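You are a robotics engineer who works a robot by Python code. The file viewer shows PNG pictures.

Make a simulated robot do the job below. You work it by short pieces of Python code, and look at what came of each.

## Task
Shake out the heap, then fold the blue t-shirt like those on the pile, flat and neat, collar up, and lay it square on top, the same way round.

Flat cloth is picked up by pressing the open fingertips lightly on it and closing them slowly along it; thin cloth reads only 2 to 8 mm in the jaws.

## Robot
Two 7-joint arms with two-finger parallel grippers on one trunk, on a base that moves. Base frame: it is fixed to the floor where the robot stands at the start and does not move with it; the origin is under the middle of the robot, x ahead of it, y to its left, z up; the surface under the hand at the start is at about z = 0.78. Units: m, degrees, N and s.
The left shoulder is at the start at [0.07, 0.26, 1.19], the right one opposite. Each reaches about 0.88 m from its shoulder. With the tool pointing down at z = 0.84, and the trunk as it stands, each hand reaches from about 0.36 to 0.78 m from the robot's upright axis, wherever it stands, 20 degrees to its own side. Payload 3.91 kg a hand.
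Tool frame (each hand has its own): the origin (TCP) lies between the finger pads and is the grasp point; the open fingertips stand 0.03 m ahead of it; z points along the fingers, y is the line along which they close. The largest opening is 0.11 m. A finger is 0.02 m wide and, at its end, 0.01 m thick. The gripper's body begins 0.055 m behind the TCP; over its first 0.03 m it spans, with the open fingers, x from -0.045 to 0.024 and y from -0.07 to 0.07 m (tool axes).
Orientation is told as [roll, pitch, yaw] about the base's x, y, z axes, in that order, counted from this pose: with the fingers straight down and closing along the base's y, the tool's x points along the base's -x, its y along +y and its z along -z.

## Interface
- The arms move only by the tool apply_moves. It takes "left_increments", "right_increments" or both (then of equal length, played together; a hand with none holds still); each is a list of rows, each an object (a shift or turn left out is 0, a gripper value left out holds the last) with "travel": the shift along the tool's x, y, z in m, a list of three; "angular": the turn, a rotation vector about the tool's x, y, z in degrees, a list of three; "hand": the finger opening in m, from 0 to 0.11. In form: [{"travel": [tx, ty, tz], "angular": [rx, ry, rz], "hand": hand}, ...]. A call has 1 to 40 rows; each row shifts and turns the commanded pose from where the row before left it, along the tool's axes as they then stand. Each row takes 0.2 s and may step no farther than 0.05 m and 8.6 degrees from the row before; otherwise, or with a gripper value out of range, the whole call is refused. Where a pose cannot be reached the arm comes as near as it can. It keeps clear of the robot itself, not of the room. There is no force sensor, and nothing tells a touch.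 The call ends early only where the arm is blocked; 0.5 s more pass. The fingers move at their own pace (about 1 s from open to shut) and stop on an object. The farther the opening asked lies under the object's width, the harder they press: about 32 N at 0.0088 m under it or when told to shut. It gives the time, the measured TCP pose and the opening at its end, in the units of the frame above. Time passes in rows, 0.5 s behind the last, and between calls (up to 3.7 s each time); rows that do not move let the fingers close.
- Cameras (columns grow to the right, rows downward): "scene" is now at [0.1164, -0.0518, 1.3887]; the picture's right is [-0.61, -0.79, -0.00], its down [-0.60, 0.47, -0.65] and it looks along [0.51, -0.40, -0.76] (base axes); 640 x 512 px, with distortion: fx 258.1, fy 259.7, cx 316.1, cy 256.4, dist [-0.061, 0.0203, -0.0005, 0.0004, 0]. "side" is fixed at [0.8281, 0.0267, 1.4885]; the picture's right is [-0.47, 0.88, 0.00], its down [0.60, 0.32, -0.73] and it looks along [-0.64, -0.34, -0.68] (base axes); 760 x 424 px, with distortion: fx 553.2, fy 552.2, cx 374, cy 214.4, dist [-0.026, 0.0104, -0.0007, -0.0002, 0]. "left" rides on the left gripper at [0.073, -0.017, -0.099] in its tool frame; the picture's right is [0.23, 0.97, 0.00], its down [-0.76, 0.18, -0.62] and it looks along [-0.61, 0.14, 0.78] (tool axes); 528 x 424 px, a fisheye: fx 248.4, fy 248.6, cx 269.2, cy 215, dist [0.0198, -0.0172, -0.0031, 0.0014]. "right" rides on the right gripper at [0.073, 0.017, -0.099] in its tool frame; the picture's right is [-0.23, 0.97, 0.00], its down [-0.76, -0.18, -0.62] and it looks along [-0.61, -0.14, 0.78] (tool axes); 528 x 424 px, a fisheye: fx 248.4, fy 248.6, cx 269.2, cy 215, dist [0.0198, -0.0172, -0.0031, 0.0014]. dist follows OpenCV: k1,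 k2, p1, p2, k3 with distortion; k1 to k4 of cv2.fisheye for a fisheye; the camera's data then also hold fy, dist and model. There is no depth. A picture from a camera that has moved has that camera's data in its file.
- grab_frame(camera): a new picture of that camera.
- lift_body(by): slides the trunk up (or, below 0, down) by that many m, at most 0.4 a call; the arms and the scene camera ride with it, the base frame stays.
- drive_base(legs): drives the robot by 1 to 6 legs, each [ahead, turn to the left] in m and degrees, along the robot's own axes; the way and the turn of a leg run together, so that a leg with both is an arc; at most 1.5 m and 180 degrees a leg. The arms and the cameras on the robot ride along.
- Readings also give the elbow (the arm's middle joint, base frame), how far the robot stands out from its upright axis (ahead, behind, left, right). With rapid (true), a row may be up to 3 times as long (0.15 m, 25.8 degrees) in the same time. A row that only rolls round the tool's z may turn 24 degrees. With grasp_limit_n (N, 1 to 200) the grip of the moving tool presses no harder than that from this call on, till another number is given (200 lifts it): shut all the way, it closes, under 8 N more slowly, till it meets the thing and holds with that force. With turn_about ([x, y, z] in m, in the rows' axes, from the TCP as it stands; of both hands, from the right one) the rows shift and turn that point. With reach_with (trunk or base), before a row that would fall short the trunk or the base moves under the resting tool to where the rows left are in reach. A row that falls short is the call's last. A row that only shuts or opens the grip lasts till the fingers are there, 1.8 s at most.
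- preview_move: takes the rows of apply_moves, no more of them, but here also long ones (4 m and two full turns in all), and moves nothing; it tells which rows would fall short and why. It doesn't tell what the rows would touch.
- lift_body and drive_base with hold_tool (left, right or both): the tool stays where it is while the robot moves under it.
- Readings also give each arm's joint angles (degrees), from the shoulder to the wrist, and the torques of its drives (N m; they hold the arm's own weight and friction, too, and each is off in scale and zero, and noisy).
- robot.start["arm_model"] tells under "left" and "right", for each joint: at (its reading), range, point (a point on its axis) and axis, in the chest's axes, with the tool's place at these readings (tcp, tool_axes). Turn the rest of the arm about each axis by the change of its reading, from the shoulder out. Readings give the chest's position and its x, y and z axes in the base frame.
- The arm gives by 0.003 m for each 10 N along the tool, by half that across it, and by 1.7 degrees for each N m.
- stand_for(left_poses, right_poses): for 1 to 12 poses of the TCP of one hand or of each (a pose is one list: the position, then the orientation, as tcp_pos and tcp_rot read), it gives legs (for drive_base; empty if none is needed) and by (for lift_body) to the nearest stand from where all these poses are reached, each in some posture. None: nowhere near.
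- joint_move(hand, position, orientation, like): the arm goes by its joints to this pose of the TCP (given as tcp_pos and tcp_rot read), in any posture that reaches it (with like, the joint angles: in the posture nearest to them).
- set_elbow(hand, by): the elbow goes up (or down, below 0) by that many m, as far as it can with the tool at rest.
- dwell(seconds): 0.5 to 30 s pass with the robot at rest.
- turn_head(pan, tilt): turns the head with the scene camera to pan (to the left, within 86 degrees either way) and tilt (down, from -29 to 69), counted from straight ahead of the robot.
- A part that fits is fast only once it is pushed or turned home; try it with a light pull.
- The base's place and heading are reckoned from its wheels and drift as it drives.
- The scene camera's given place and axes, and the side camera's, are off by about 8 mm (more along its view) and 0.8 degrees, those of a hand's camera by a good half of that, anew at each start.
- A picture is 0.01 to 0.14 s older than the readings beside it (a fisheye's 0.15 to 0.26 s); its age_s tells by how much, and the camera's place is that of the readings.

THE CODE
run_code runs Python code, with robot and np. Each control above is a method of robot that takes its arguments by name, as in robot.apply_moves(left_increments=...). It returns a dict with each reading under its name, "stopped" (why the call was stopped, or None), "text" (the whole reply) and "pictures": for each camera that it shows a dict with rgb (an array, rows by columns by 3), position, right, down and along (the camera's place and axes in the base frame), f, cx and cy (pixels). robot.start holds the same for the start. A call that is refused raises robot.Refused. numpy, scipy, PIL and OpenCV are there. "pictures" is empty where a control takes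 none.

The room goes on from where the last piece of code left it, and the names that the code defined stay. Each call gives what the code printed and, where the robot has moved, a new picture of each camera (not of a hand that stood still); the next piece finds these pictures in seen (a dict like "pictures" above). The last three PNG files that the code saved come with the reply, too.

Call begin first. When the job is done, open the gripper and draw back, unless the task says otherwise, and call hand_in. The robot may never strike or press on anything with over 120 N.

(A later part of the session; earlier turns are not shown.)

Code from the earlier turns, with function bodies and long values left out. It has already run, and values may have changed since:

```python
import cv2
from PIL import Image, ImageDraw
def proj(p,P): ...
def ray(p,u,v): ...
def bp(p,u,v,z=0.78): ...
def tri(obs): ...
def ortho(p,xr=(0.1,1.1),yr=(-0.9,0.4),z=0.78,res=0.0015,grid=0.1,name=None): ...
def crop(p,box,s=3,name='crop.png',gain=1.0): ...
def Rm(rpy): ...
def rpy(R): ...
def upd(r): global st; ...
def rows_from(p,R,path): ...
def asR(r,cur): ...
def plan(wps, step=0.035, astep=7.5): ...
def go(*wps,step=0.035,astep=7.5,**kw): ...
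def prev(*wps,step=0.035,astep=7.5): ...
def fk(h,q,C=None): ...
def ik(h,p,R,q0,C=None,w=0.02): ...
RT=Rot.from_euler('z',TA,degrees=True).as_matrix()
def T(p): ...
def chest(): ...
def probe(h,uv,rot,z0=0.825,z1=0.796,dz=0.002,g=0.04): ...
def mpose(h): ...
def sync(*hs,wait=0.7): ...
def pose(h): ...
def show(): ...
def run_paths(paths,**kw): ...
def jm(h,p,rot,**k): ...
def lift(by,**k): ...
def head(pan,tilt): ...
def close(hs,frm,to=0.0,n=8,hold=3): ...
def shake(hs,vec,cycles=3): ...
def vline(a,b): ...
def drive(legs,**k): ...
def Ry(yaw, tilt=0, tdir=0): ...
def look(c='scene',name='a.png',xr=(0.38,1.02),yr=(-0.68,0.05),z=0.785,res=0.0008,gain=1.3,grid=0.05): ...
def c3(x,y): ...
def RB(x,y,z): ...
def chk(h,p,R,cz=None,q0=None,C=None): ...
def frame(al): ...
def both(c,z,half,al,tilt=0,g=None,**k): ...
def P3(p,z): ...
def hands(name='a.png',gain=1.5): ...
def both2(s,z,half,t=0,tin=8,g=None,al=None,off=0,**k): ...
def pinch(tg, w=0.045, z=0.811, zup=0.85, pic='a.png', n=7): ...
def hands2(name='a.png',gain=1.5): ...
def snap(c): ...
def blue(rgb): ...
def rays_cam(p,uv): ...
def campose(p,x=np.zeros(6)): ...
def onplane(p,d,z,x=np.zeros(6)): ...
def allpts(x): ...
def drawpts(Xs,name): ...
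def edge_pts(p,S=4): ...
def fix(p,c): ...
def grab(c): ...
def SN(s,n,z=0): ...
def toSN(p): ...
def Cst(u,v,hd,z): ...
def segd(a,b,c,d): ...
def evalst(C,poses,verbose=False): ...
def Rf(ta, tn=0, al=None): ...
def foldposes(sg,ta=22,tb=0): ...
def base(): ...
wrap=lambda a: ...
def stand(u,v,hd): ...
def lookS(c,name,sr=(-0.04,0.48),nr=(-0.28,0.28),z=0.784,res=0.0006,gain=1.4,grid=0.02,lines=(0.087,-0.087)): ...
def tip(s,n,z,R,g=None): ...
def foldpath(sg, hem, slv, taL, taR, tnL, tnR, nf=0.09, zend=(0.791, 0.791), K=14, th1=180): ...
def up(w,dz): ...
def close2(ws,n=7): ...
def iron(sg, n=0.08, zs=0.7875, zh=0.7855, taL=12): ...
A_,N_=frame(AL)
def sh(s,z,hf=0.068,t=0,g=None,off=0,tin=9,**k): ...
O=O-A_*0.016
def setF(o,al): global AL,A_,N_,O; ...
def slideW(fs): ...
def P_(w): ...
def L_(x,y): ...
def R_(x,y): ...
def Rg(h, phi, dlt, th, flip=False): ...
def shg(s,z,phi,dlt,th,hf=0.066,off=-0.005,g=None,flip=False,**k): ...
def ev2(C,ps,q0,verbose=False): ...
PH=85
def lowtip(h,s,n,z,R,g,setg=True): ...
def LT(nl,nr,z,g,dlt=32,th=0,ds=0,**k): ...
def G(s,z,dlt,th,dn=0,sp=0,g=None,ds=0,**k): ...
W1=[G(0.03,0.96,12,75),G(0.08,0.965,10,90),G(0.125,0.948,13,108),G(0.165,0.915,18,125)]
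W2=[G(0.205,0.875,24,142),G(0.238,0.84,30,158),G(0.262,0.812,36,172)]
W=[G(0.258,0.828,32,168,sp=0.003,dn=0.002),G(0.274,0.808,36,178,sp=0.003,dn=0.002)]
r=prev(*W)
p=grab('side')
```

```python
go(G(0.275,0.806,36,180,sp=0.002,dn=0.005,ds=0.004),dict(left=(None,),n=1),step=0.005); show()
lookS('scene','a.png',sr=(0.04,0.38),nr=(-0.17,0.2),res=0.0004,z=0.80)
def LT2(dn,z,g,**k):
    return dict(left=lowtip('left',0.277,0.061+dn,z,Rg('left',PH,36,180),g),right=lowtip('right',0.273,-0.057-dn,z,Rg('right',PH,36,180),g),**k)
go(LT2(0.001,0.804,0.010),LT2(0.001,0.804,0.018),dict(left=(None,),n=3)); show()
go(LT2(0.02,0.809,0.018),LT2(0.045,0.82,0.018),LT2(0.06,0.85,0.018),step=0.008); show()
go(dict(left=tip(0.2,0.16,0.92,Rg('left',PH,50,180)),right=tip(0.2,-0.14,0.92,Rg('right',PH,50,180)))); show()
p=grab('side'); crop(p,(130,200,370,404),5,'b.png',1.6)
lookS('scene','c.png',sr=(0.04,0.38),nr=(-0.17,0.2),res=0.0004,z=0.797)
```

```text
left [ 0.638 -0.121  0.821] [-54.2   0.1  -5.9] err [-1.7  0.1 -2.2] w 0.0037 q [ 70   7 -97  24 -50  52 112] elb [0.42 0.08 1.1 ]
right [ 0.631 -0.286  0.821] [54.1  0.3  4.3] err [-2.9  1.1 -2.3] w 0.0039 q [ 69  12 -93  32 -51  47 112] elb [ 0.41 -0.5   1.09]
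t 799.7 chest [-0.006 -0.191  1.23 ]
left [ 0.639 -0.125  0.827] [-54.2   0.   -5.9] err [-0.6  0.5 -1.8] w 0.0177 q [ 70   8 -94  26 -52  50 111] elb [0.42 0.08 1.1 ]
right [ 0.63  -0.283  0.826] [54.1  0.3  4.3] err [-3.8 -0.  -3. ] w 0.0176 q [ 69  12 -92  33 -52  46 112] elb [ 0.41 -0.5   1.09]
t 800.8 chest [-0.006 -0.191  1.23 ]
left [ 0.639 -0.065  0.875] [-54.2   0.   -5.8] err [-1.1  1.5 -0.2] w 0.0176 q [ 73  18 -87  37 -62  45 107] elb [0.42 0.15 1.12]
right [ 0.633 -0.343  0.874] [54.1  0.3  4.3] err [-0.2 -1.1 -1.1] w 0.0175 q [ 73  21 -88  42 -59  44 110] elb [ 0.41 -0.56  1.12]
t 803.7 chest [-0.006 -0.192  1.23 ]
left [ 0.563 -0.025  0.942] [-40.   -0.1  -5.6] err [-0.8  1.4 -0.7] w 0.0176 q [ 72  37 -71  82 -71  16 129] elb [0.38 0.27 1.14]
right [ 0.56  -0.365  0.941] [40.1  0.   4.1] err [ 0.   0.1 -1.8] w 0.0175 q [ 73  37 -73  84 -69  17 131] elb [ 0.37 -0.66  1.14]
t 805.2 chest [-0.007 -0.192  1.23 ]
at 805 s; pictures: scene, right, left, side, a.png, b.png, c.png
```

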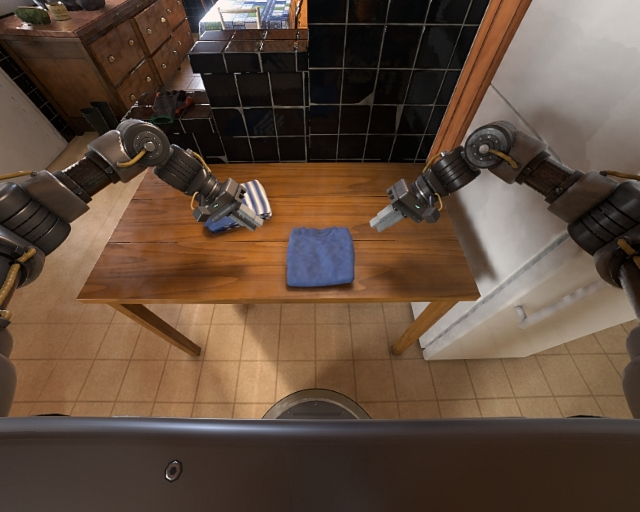

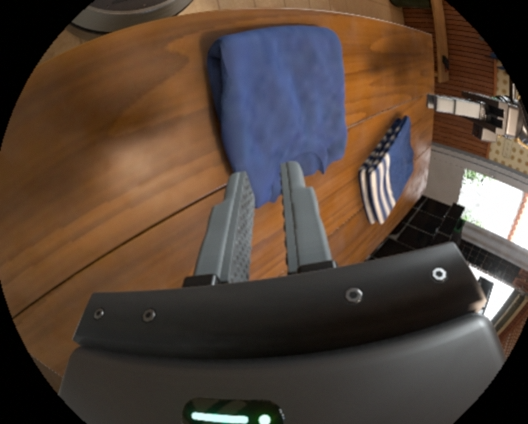

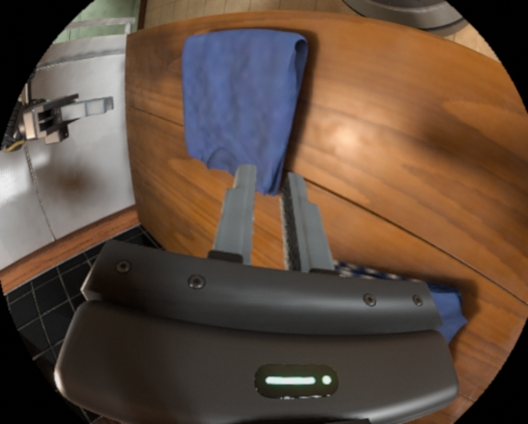

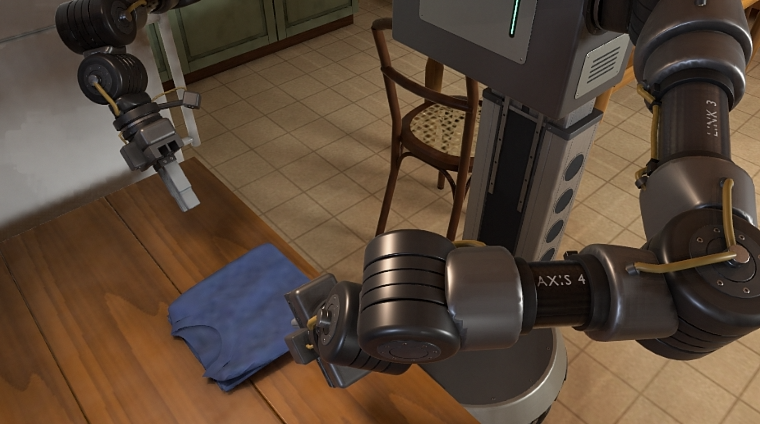

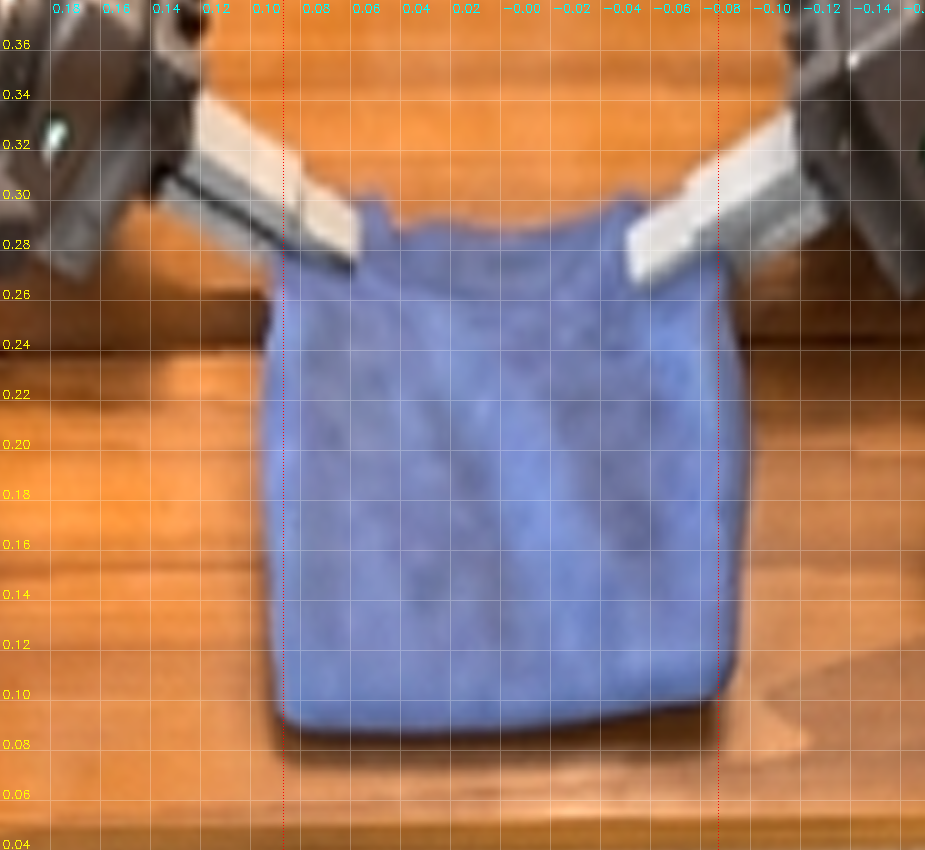

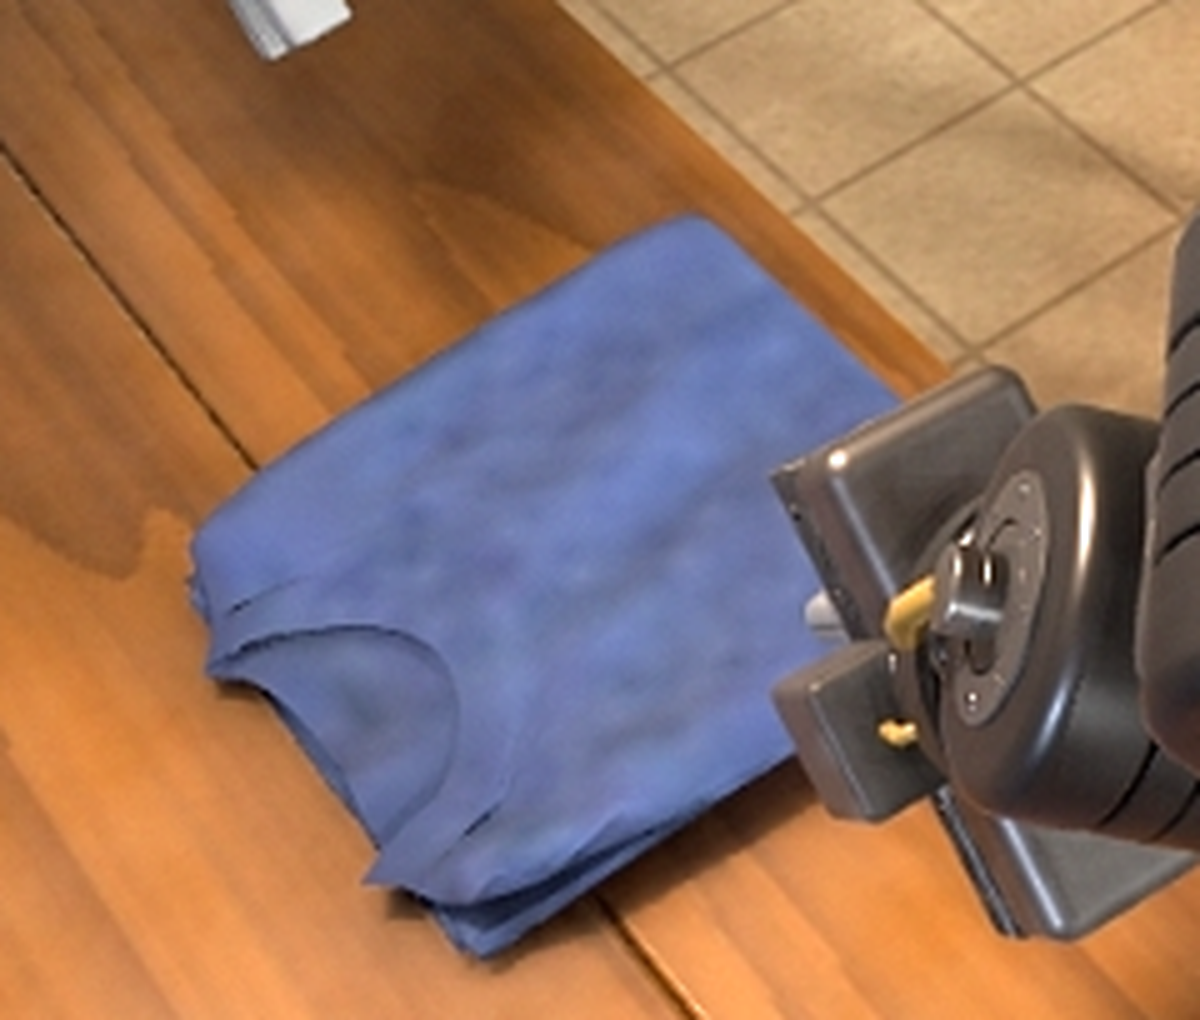

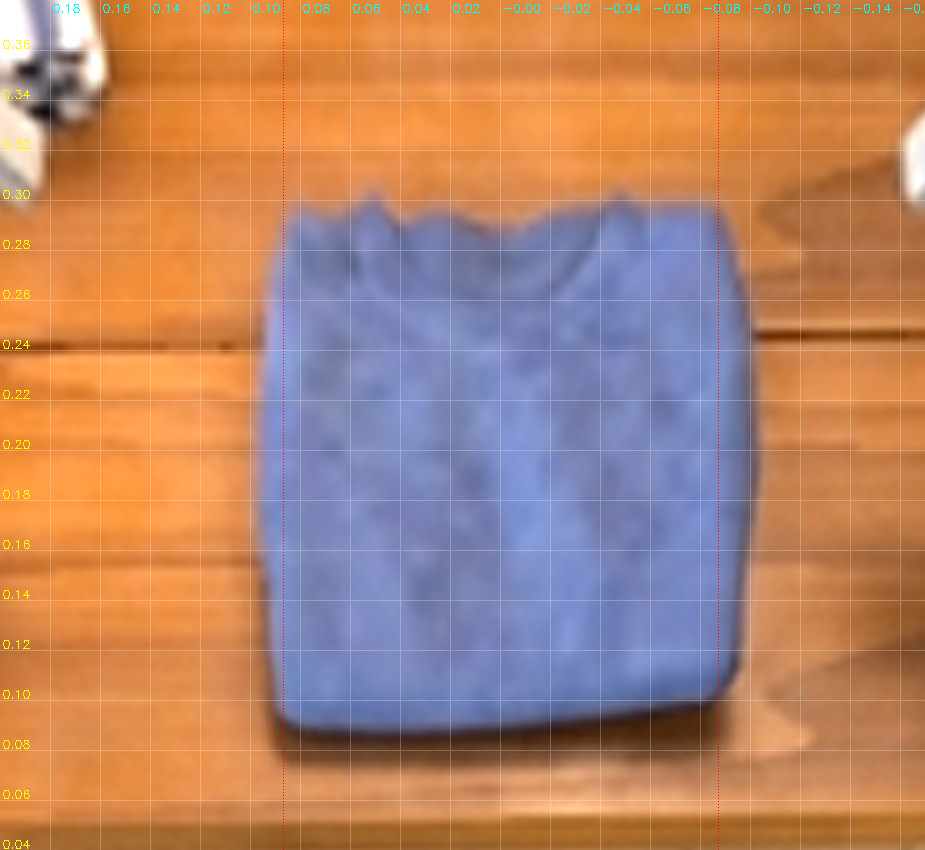

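```python
a=grab('left'); b=grab('right')
crop(a,(160,10,330,210),5.5,'a.png',1.8); crop(b,(190,10,370,220),5.5,'b.png',1.9)
```

```text
at 805 s; pictures: a.png, b.png
```

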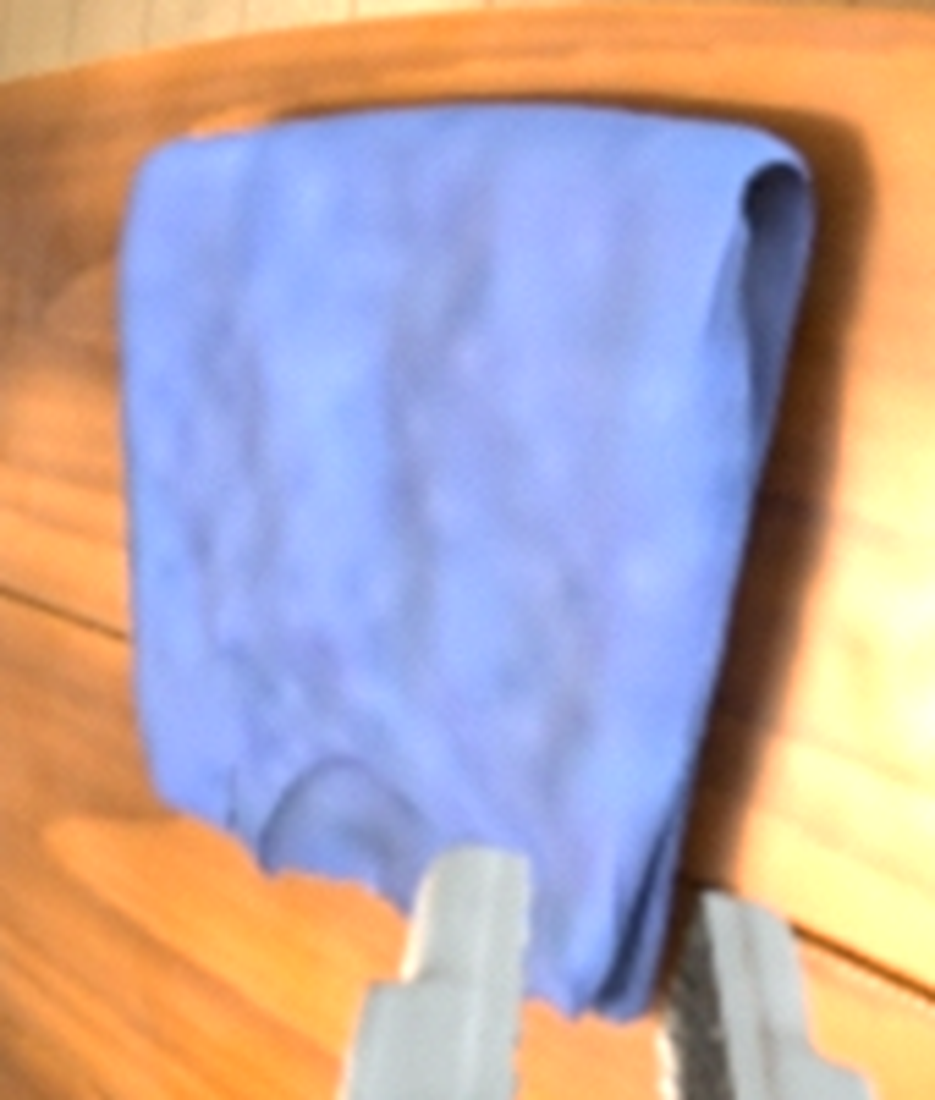

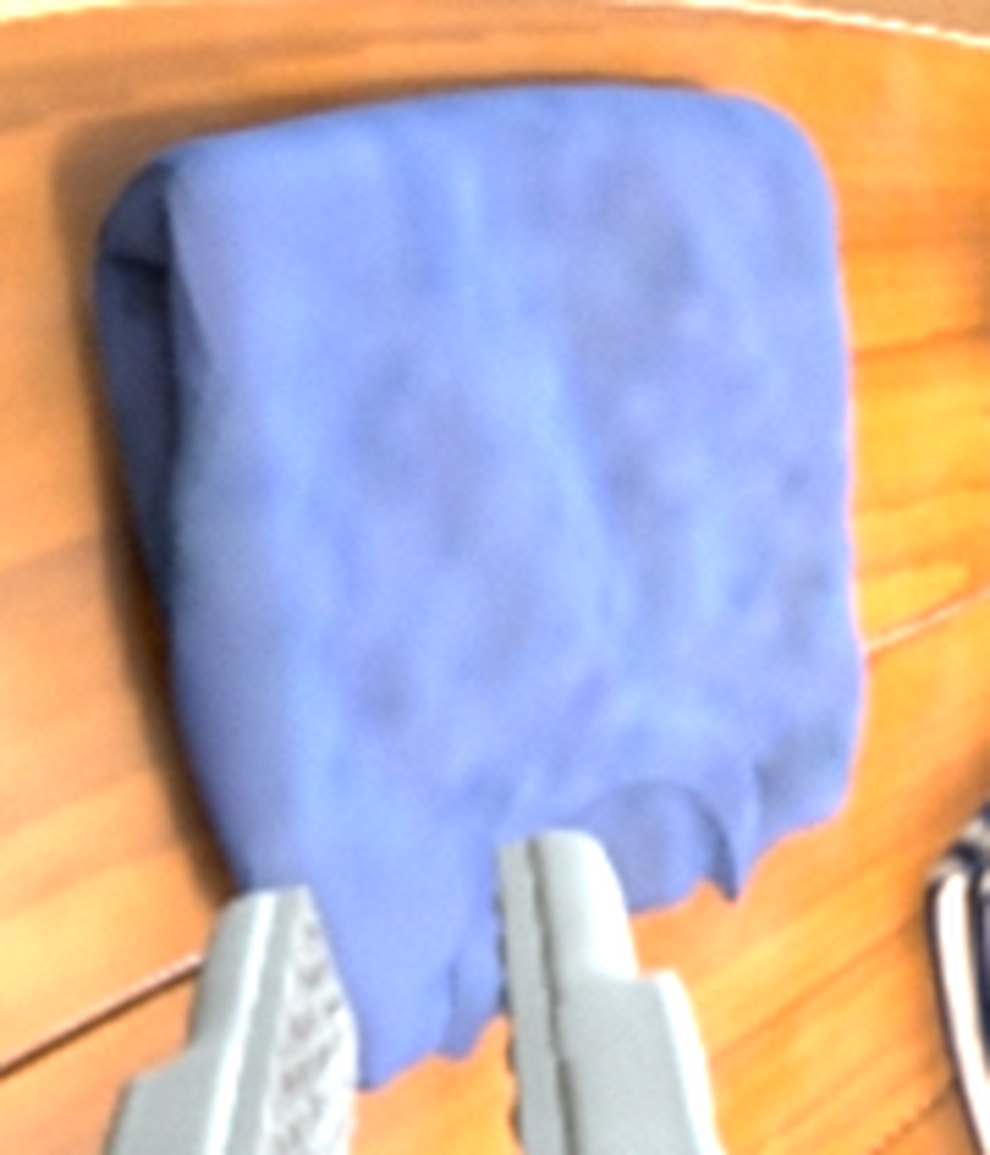

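```python
print(toSN(a['position']),a['position'][2],toSN(b['position']),b['position'][2]); p=grab('scene'); print(toSN(p['position']),p['position'][2])
lookS(a,'a.png',sr=(0.06,0.34),nr=(-0.14,0.14),res=0.0004,z=0.797,gain=1.8,grid=0.01)
lookS(b,'b.png',sr=(0.06,0.34),nr=(-0.14,0.14),res=0.0004,z=0.797,gain=1.8,grid=0.01);
```

```text
[0.128 0.236] 1.0321164666552318 [ 0.135 -0.21 ] 1.0198512202719956
[-0.24   0.006] 1.4204032440543246
at 805 s; pictures: a.png, b.png
```

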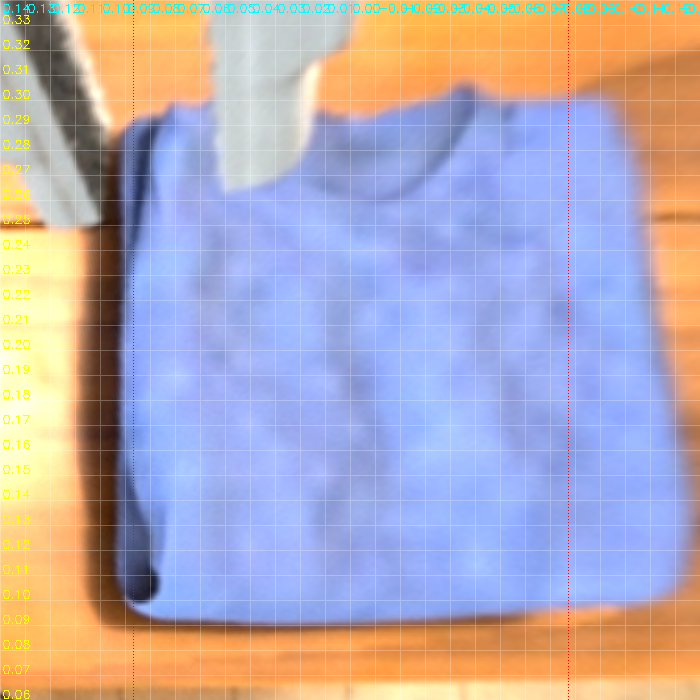

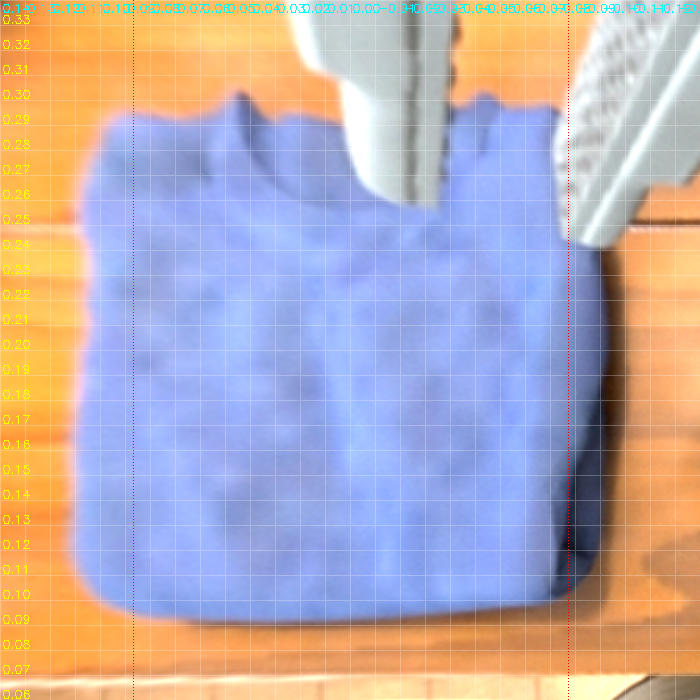

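```python
go(dict(left=tip(0.19,0.09,0.90,Rg('left',90,25,90)),right=tip(0.19,-0.08,0.90,Rg('right',90,25,90)))); show()
go(dict(left=tip(0.19,0.08,0.845,Rg('left',90,25,90)),right=tip(0.19,-0.08,0.845,Rg('right',90,25,90)),step=0.02),dict(left=(None,),n=2)); show()
a=grab('left'); b=grab('right'); print(a['position'],b['position'])
def rot180(p,name,box,s,g):
    im=Image.fromarray(np.clip(p['rgb']*g,0,255).astype(np.uint8)).crop(box); im=im.resize((int(im.width*s),int(im.height*s)),Image.LANCZOS).rotate(180); im.save(name)
rot180(a,'a.png',(60,20,480,230),3.4,2.0); rot180(b,'b.png',(60,20,480,230),3.4,2.0)
```

```text
left [ 0.55  -0.087  0.913] [ -0.  -65.2 -90.7] err [-1.3  1.6  0. ] w 0.0176 q [ 61  39 -77  85 -38  29  45] elb [0.35 0.28 1.08]
right [ 0.547 -0.314  0.911] [ -0.1 -65.4  89.3] err [-1.6 -1.  -2.1] w 0.0175 q [ 63  40 -81  86 -35  30  46] elb [ 0.33 -0.68  1.09]
t 808.2 chest [-0.006 -0.192  1.231]
left [ 0.55  -0.098  0.855] [ -0.2 -65.3 -90.5] err [-0.9  0.4 -2.7] w 0.0176 q [ 58  35 -80  77 -36  30  39] elb [0.35 0.26 1.06]
right [ 0.548 -0.312  0.856] [  0.  -65.2  89. ] err [-0.8  0.5 -2.2] w 0.0175 q [ 59  37 -83  78 -33  32  41] elb [ 0.34 -0.66  1.07]
t 809.5 chest [-0.006 -0.192  1.231]
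[0.532 0.025 0.826] [ 0.528 -0.421  0.829]
at 810 s; pictures: scene, right, left, side, a.png, b.png
```

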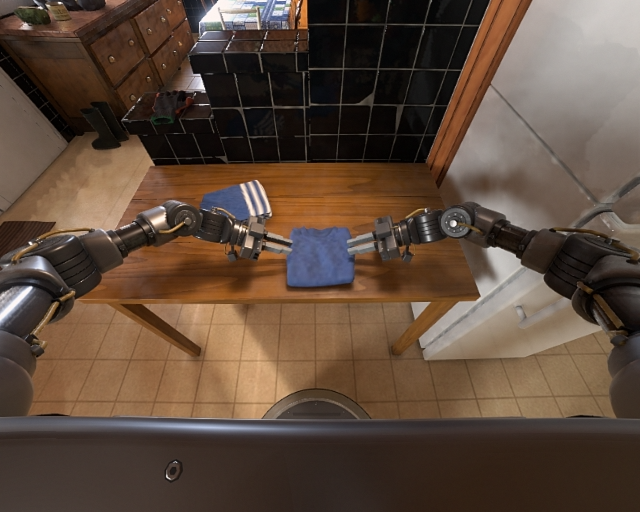

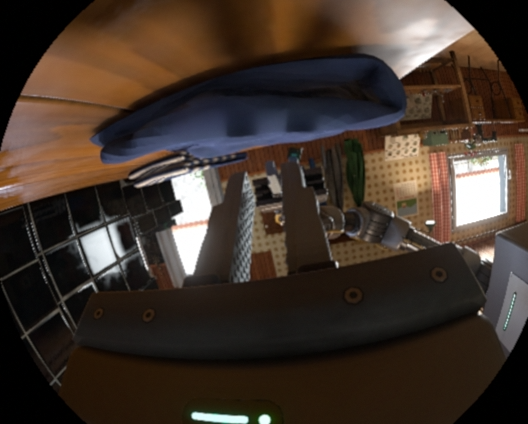

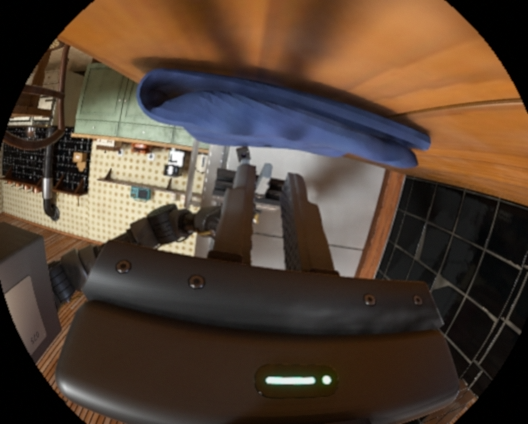

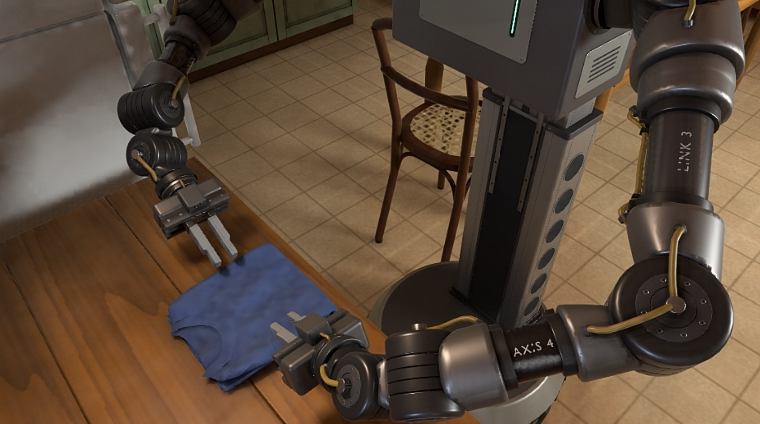

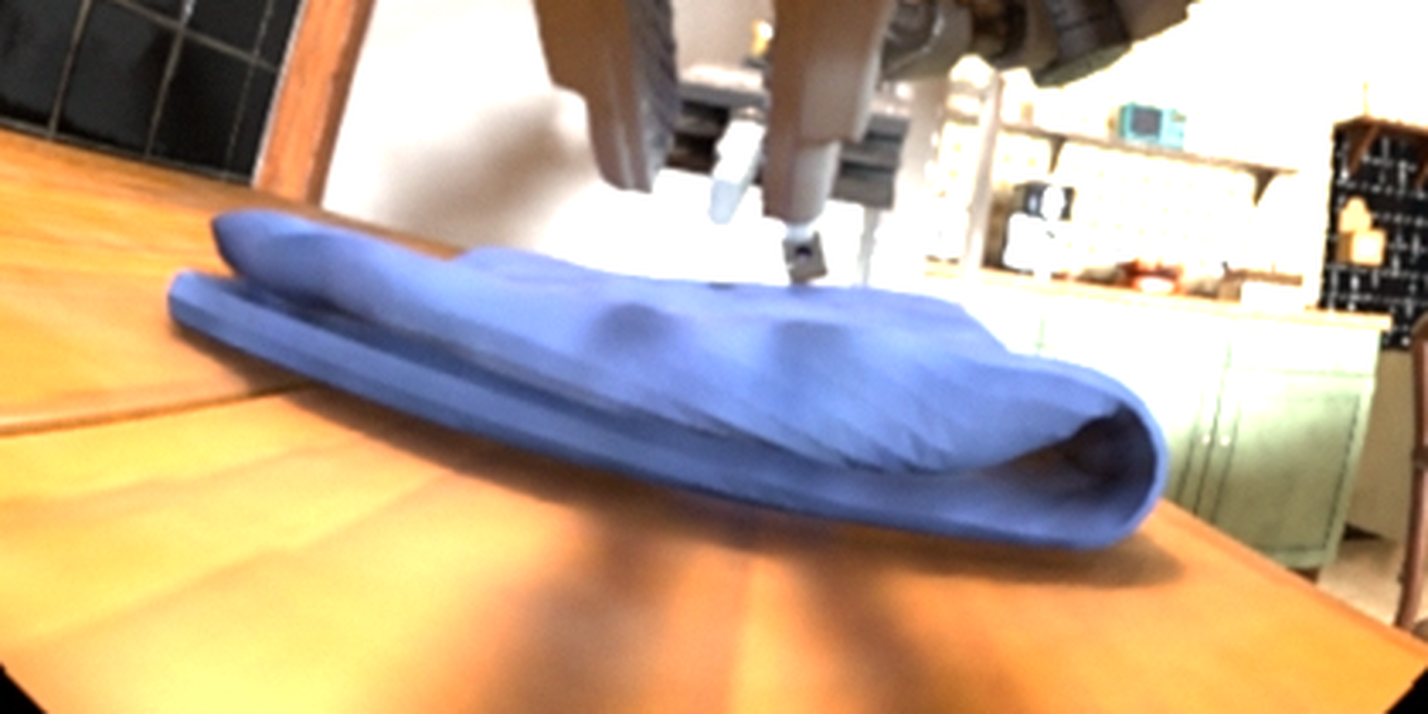

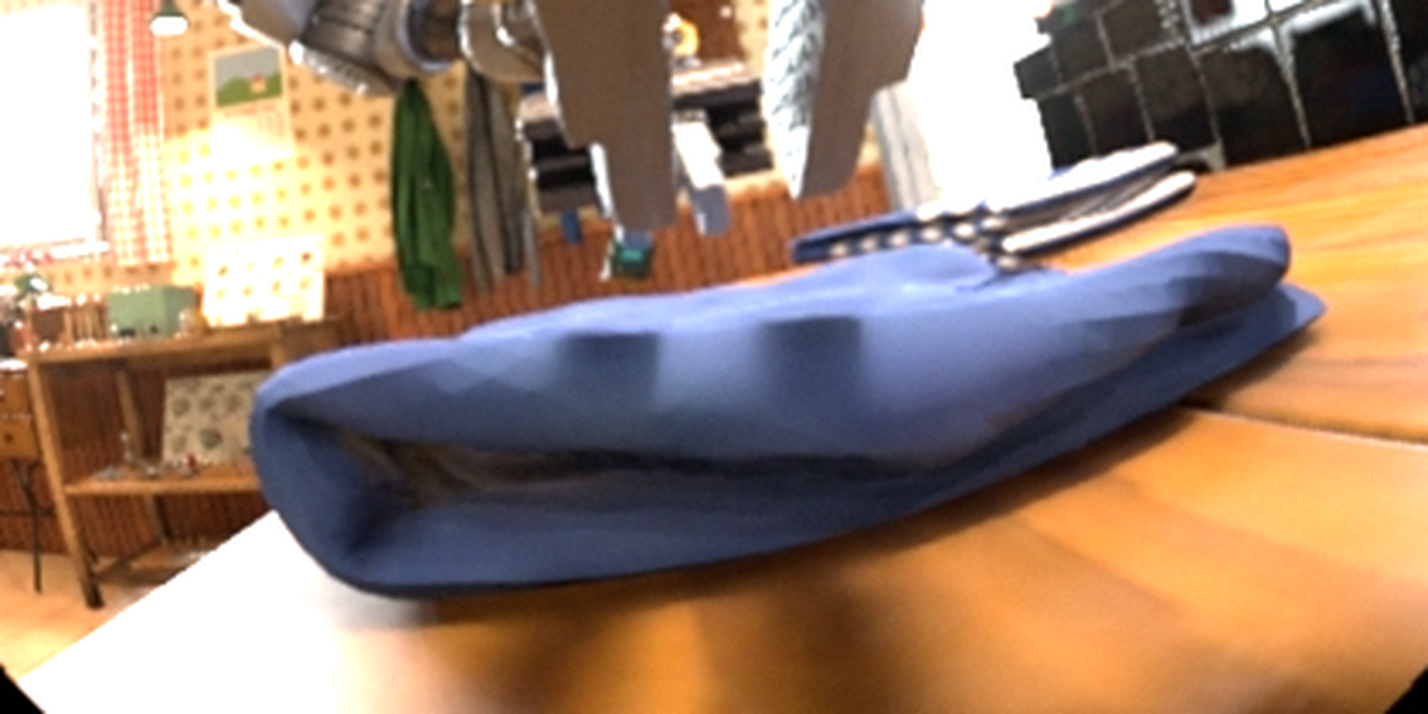

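```python
def side(p,n0,name,sr=(0.06,0.34),zr=(0.76,0.85),res=0.0002,gain=2.0,plane='n'):
    ss=np.arange(sr[0],sr[1],res); zz=np.arange(zr[1],zr[0],-res)
    S,Z=np.meshgrid(ss,zz)
    P=(O+A_*S[...,None]+N_*n0 if plane=='n' else O+N_*S[...,None]+A_*n0)+np.array([0,0,1])*Z[...,None]
    uv=np.array(proj(p,P.reshape(-1,3))); uv=uv if uv.shape[-1]==2 else uv.T
    uv=uv.reshape(*S.shape,2).astype(np.float32)
    im=cv2.remap(np.clip(p['rgb']*gain,0,255).astype(np.uint8),uv[...,0],uv[...,1],cv2.INTER_CUBIC)
    for z in np.arange(zr[0],zr[1],0.01):
        r=int(round((zr[1]-z)/res)); 
        if r<im.shape[0]: im[r,::4]=(255,255,0); cv2.putText(im,'%.2f'%z,(2,r-2),0,0.4,(255,255,0),1)
    for s in np.arange(sr[0],sr[1],0.02):
        c=int(round((s-sr[0])/res)); im[::4,c]=(0,255,255); cv2.putText(im,'%.2f'%s,(c+2,12),0,0.4,(0,255,255),1)
    if name: Image.fromarray(im).save(name)
    return im
import cv2
Image.fromarray(np.vstack([side(a,0.088,None),side(b,-0.092,None)])).save('a.png')
```

```text
Traceback (most recent call last):
  File "code125", line 16, in <module>
    Image.fromarray(np.vstack([side(a,0.088,None),side(b,-0.092,None)])).save('a.png')
                               ~~~~^^^^^^^^^^^^^^
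  File "code125", line 12, in side
    c=int(round((s-sr[0])/res)); im[::4,c]=(0,255,255); cv2.putText(im,'%.2f'%s,(c+2,12),0,0.4,(0,255,255),1)
                                 ~~^^^^^^^
IndexError: index 1400 is out of bounds for axis 1 with size 1400
at 810 s; pictures: none, as the robot has not moved
```

```python
Image.fromarray(np.vstack([side(a,0.088,None,sr=(0.06,0.335)),side(b,-0.092,None,sr=(0.06,0.335))])).save('a.png')
```

```text
at 810 s; pictures: a.png
```

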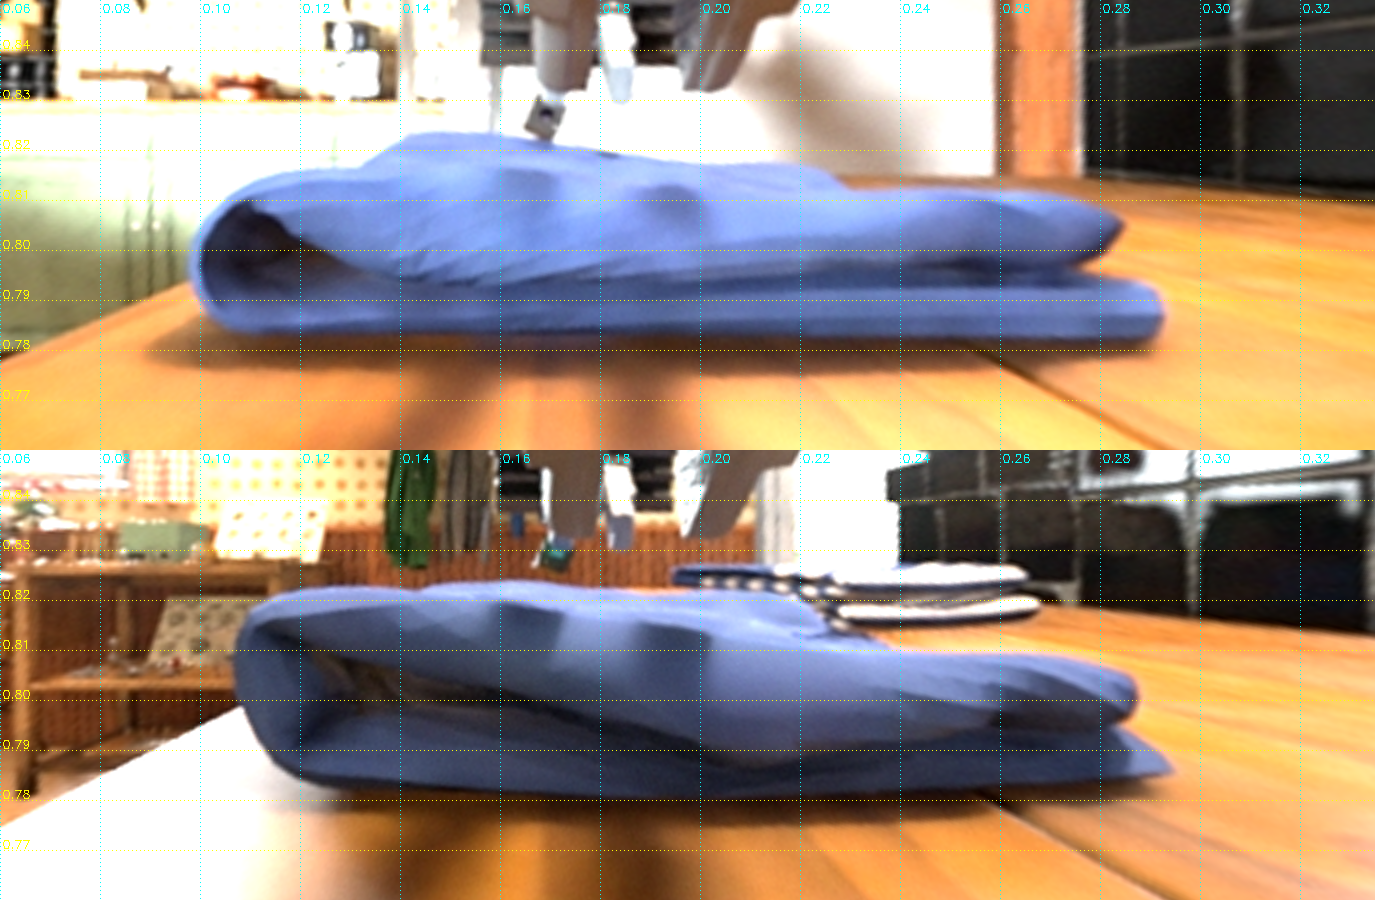

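```python
def T(s,nl,nr,z,g=None,dlt=55,sr=None,zr=None,**k):
    return dict(left=tip(s,nl,z,Rg('left',90,dlt,90),g),right=tip(s if sr is None else sr,nr,z if zr is None else zr,Rg('right',90,dlt,90),g),**k)
go(T(0.195,0.115,-0.122,0.86,0.03,dlt=40),T(0.195,0.115,-0.122,0.83,0.03)); show()
go(T(0.195,0.112,-0.120,0.806),T(0.195,0.102,-0.106,0.799),T(0.195,0.093,-0.092,0.796),dict(left=(None,),n=2),step=0.005); show()
p=grab('side'); crop(p,(130,200,370,404),5,'a.png',1.6)
go(T(0.195,0.11,-0.115,0.80,step=0.006),T(0.195,0.125,-0.13,0.84)); show()
lookS('scene','b.png',sr=(0.04,0.38),nr=(-0.17,0.2),res=0.0004,z=0.80)
```

```text
left [ 0.554 -0.072  0.854] [ -0.2 -35.1 -90.7] err [-2.8  0.9 -1. ] w 0.0297 q [ 72  32 -90  84 -53   9  49] elb [0.39 0.24 1.13]
right [ 0.55  -0.343  0.853] [  0.3 -35.3  88.9] err [-2.6  1.1 -1.6] w 0.03 q [ 74  35 -93  84 -50  12  49] elb [ 0.38 -0.65  1.14]
t 810.9 chest [-0.006 -0.191  1.23 ]
left [ 0.557 -0.096  0.819] [ -0.2 -35.2 -90.8] err [ 1.  -0.5 -1.9] w 0.0297 q [ 69  28 -90  78 -50   8  47] elb [0.39 0.21 1.1 ]
right [ 0.551 -0.314  0.818] [  0.2 -35.4  88.9] err [-2.8  0.3 -2.3] w 0.03 q [ 70  30 -93  80 -48  10  48] elb [ 0.38 -0.62  1.11]
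t 813.7 chest [-0.006 -0.192  1.23 ]
Traceback (most recent call last):
  File "code127", line 5, in <module>
    p=grab('side'); crop(p,(130,200,370,404),5,'a.png',1.6)
  File "code70", line 39, in grab
    def grab(c): return fix(T(robot.grab_frame(camera=c)['pictures'][c]),c)
                            ~^^^^^^^^^^^^^^^^^^^^^^^^^^^^^^^^^^^^^^^^^^^
TypeError: T() missing 3 required positional arguments: 'nl', 'nr', and 'z'
at 814 s; pictures: scene, right, left, side
```

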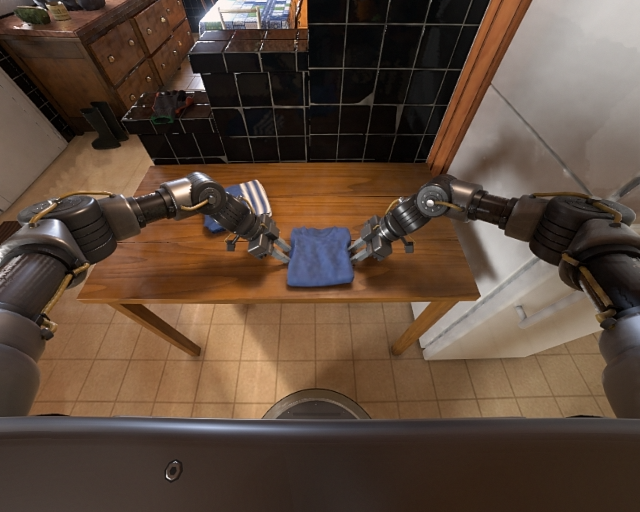

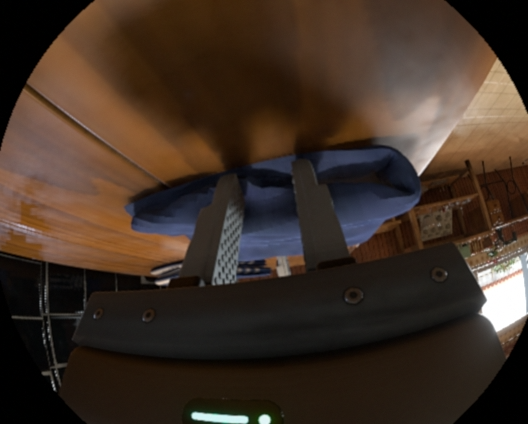

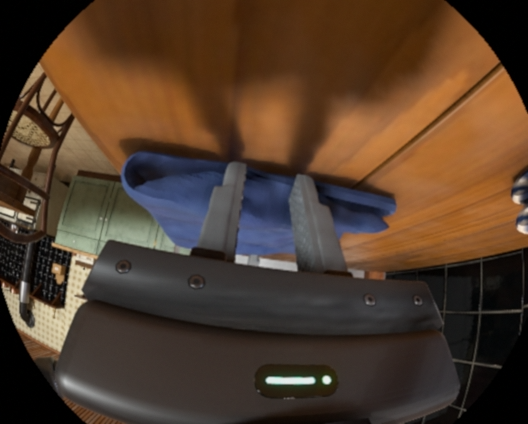

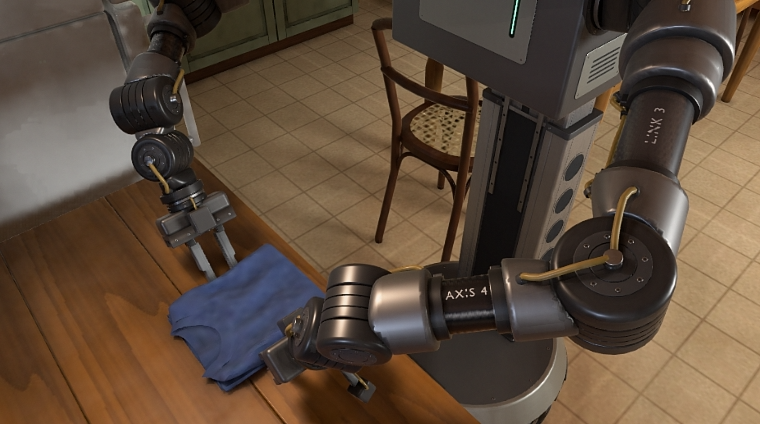

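```python
TK=T
def T(p):
    q=dict(p)
    if q.get('T'): return q
    for k in('position','right','down','along'): q[k]=RT.T@np.array(p[k],float)
    q['T']=True; return q
lookS('scene','a.png',sr=(0.04,0.38),nr=(-0.17,0.2),res=0.0004,z=0.80)
go(TK(0.195,0.11,-0.115,0.80,step=0.006),TK(0.195,0.125,-0.13,0.84)); show()
lookS('scene','b.png',sr=(0.04,0.38),nr=(-0.17,0.2),res=0.0004,z=0.80)
p=grab('side'); crop(p,(130,200,370,404),5,'c.png',1.6)
```

```text
left [ 0.556 -0.063  0.864] [ -0.1 -35.2 -90.8] err [-0.1 -0.1 -0.7] w 0.0297 q [ 73  33 -88  84 -54  10  48] elb [0.39 0.24 1.13]
right [ 0.55  -0.353  0.861] [  0.2 -35.3  89. ] err [-3.1 -0.5 -3.7] w 0.03 q [ 74  36 -93  85 -51  12  49] elb [ 0.37 -0.65  1.14]
t 815.4 chest [-0.009 -0.19   1.232]
at 815 s; pictures: scene, right, left, side, a.png, b.png, c.png
```

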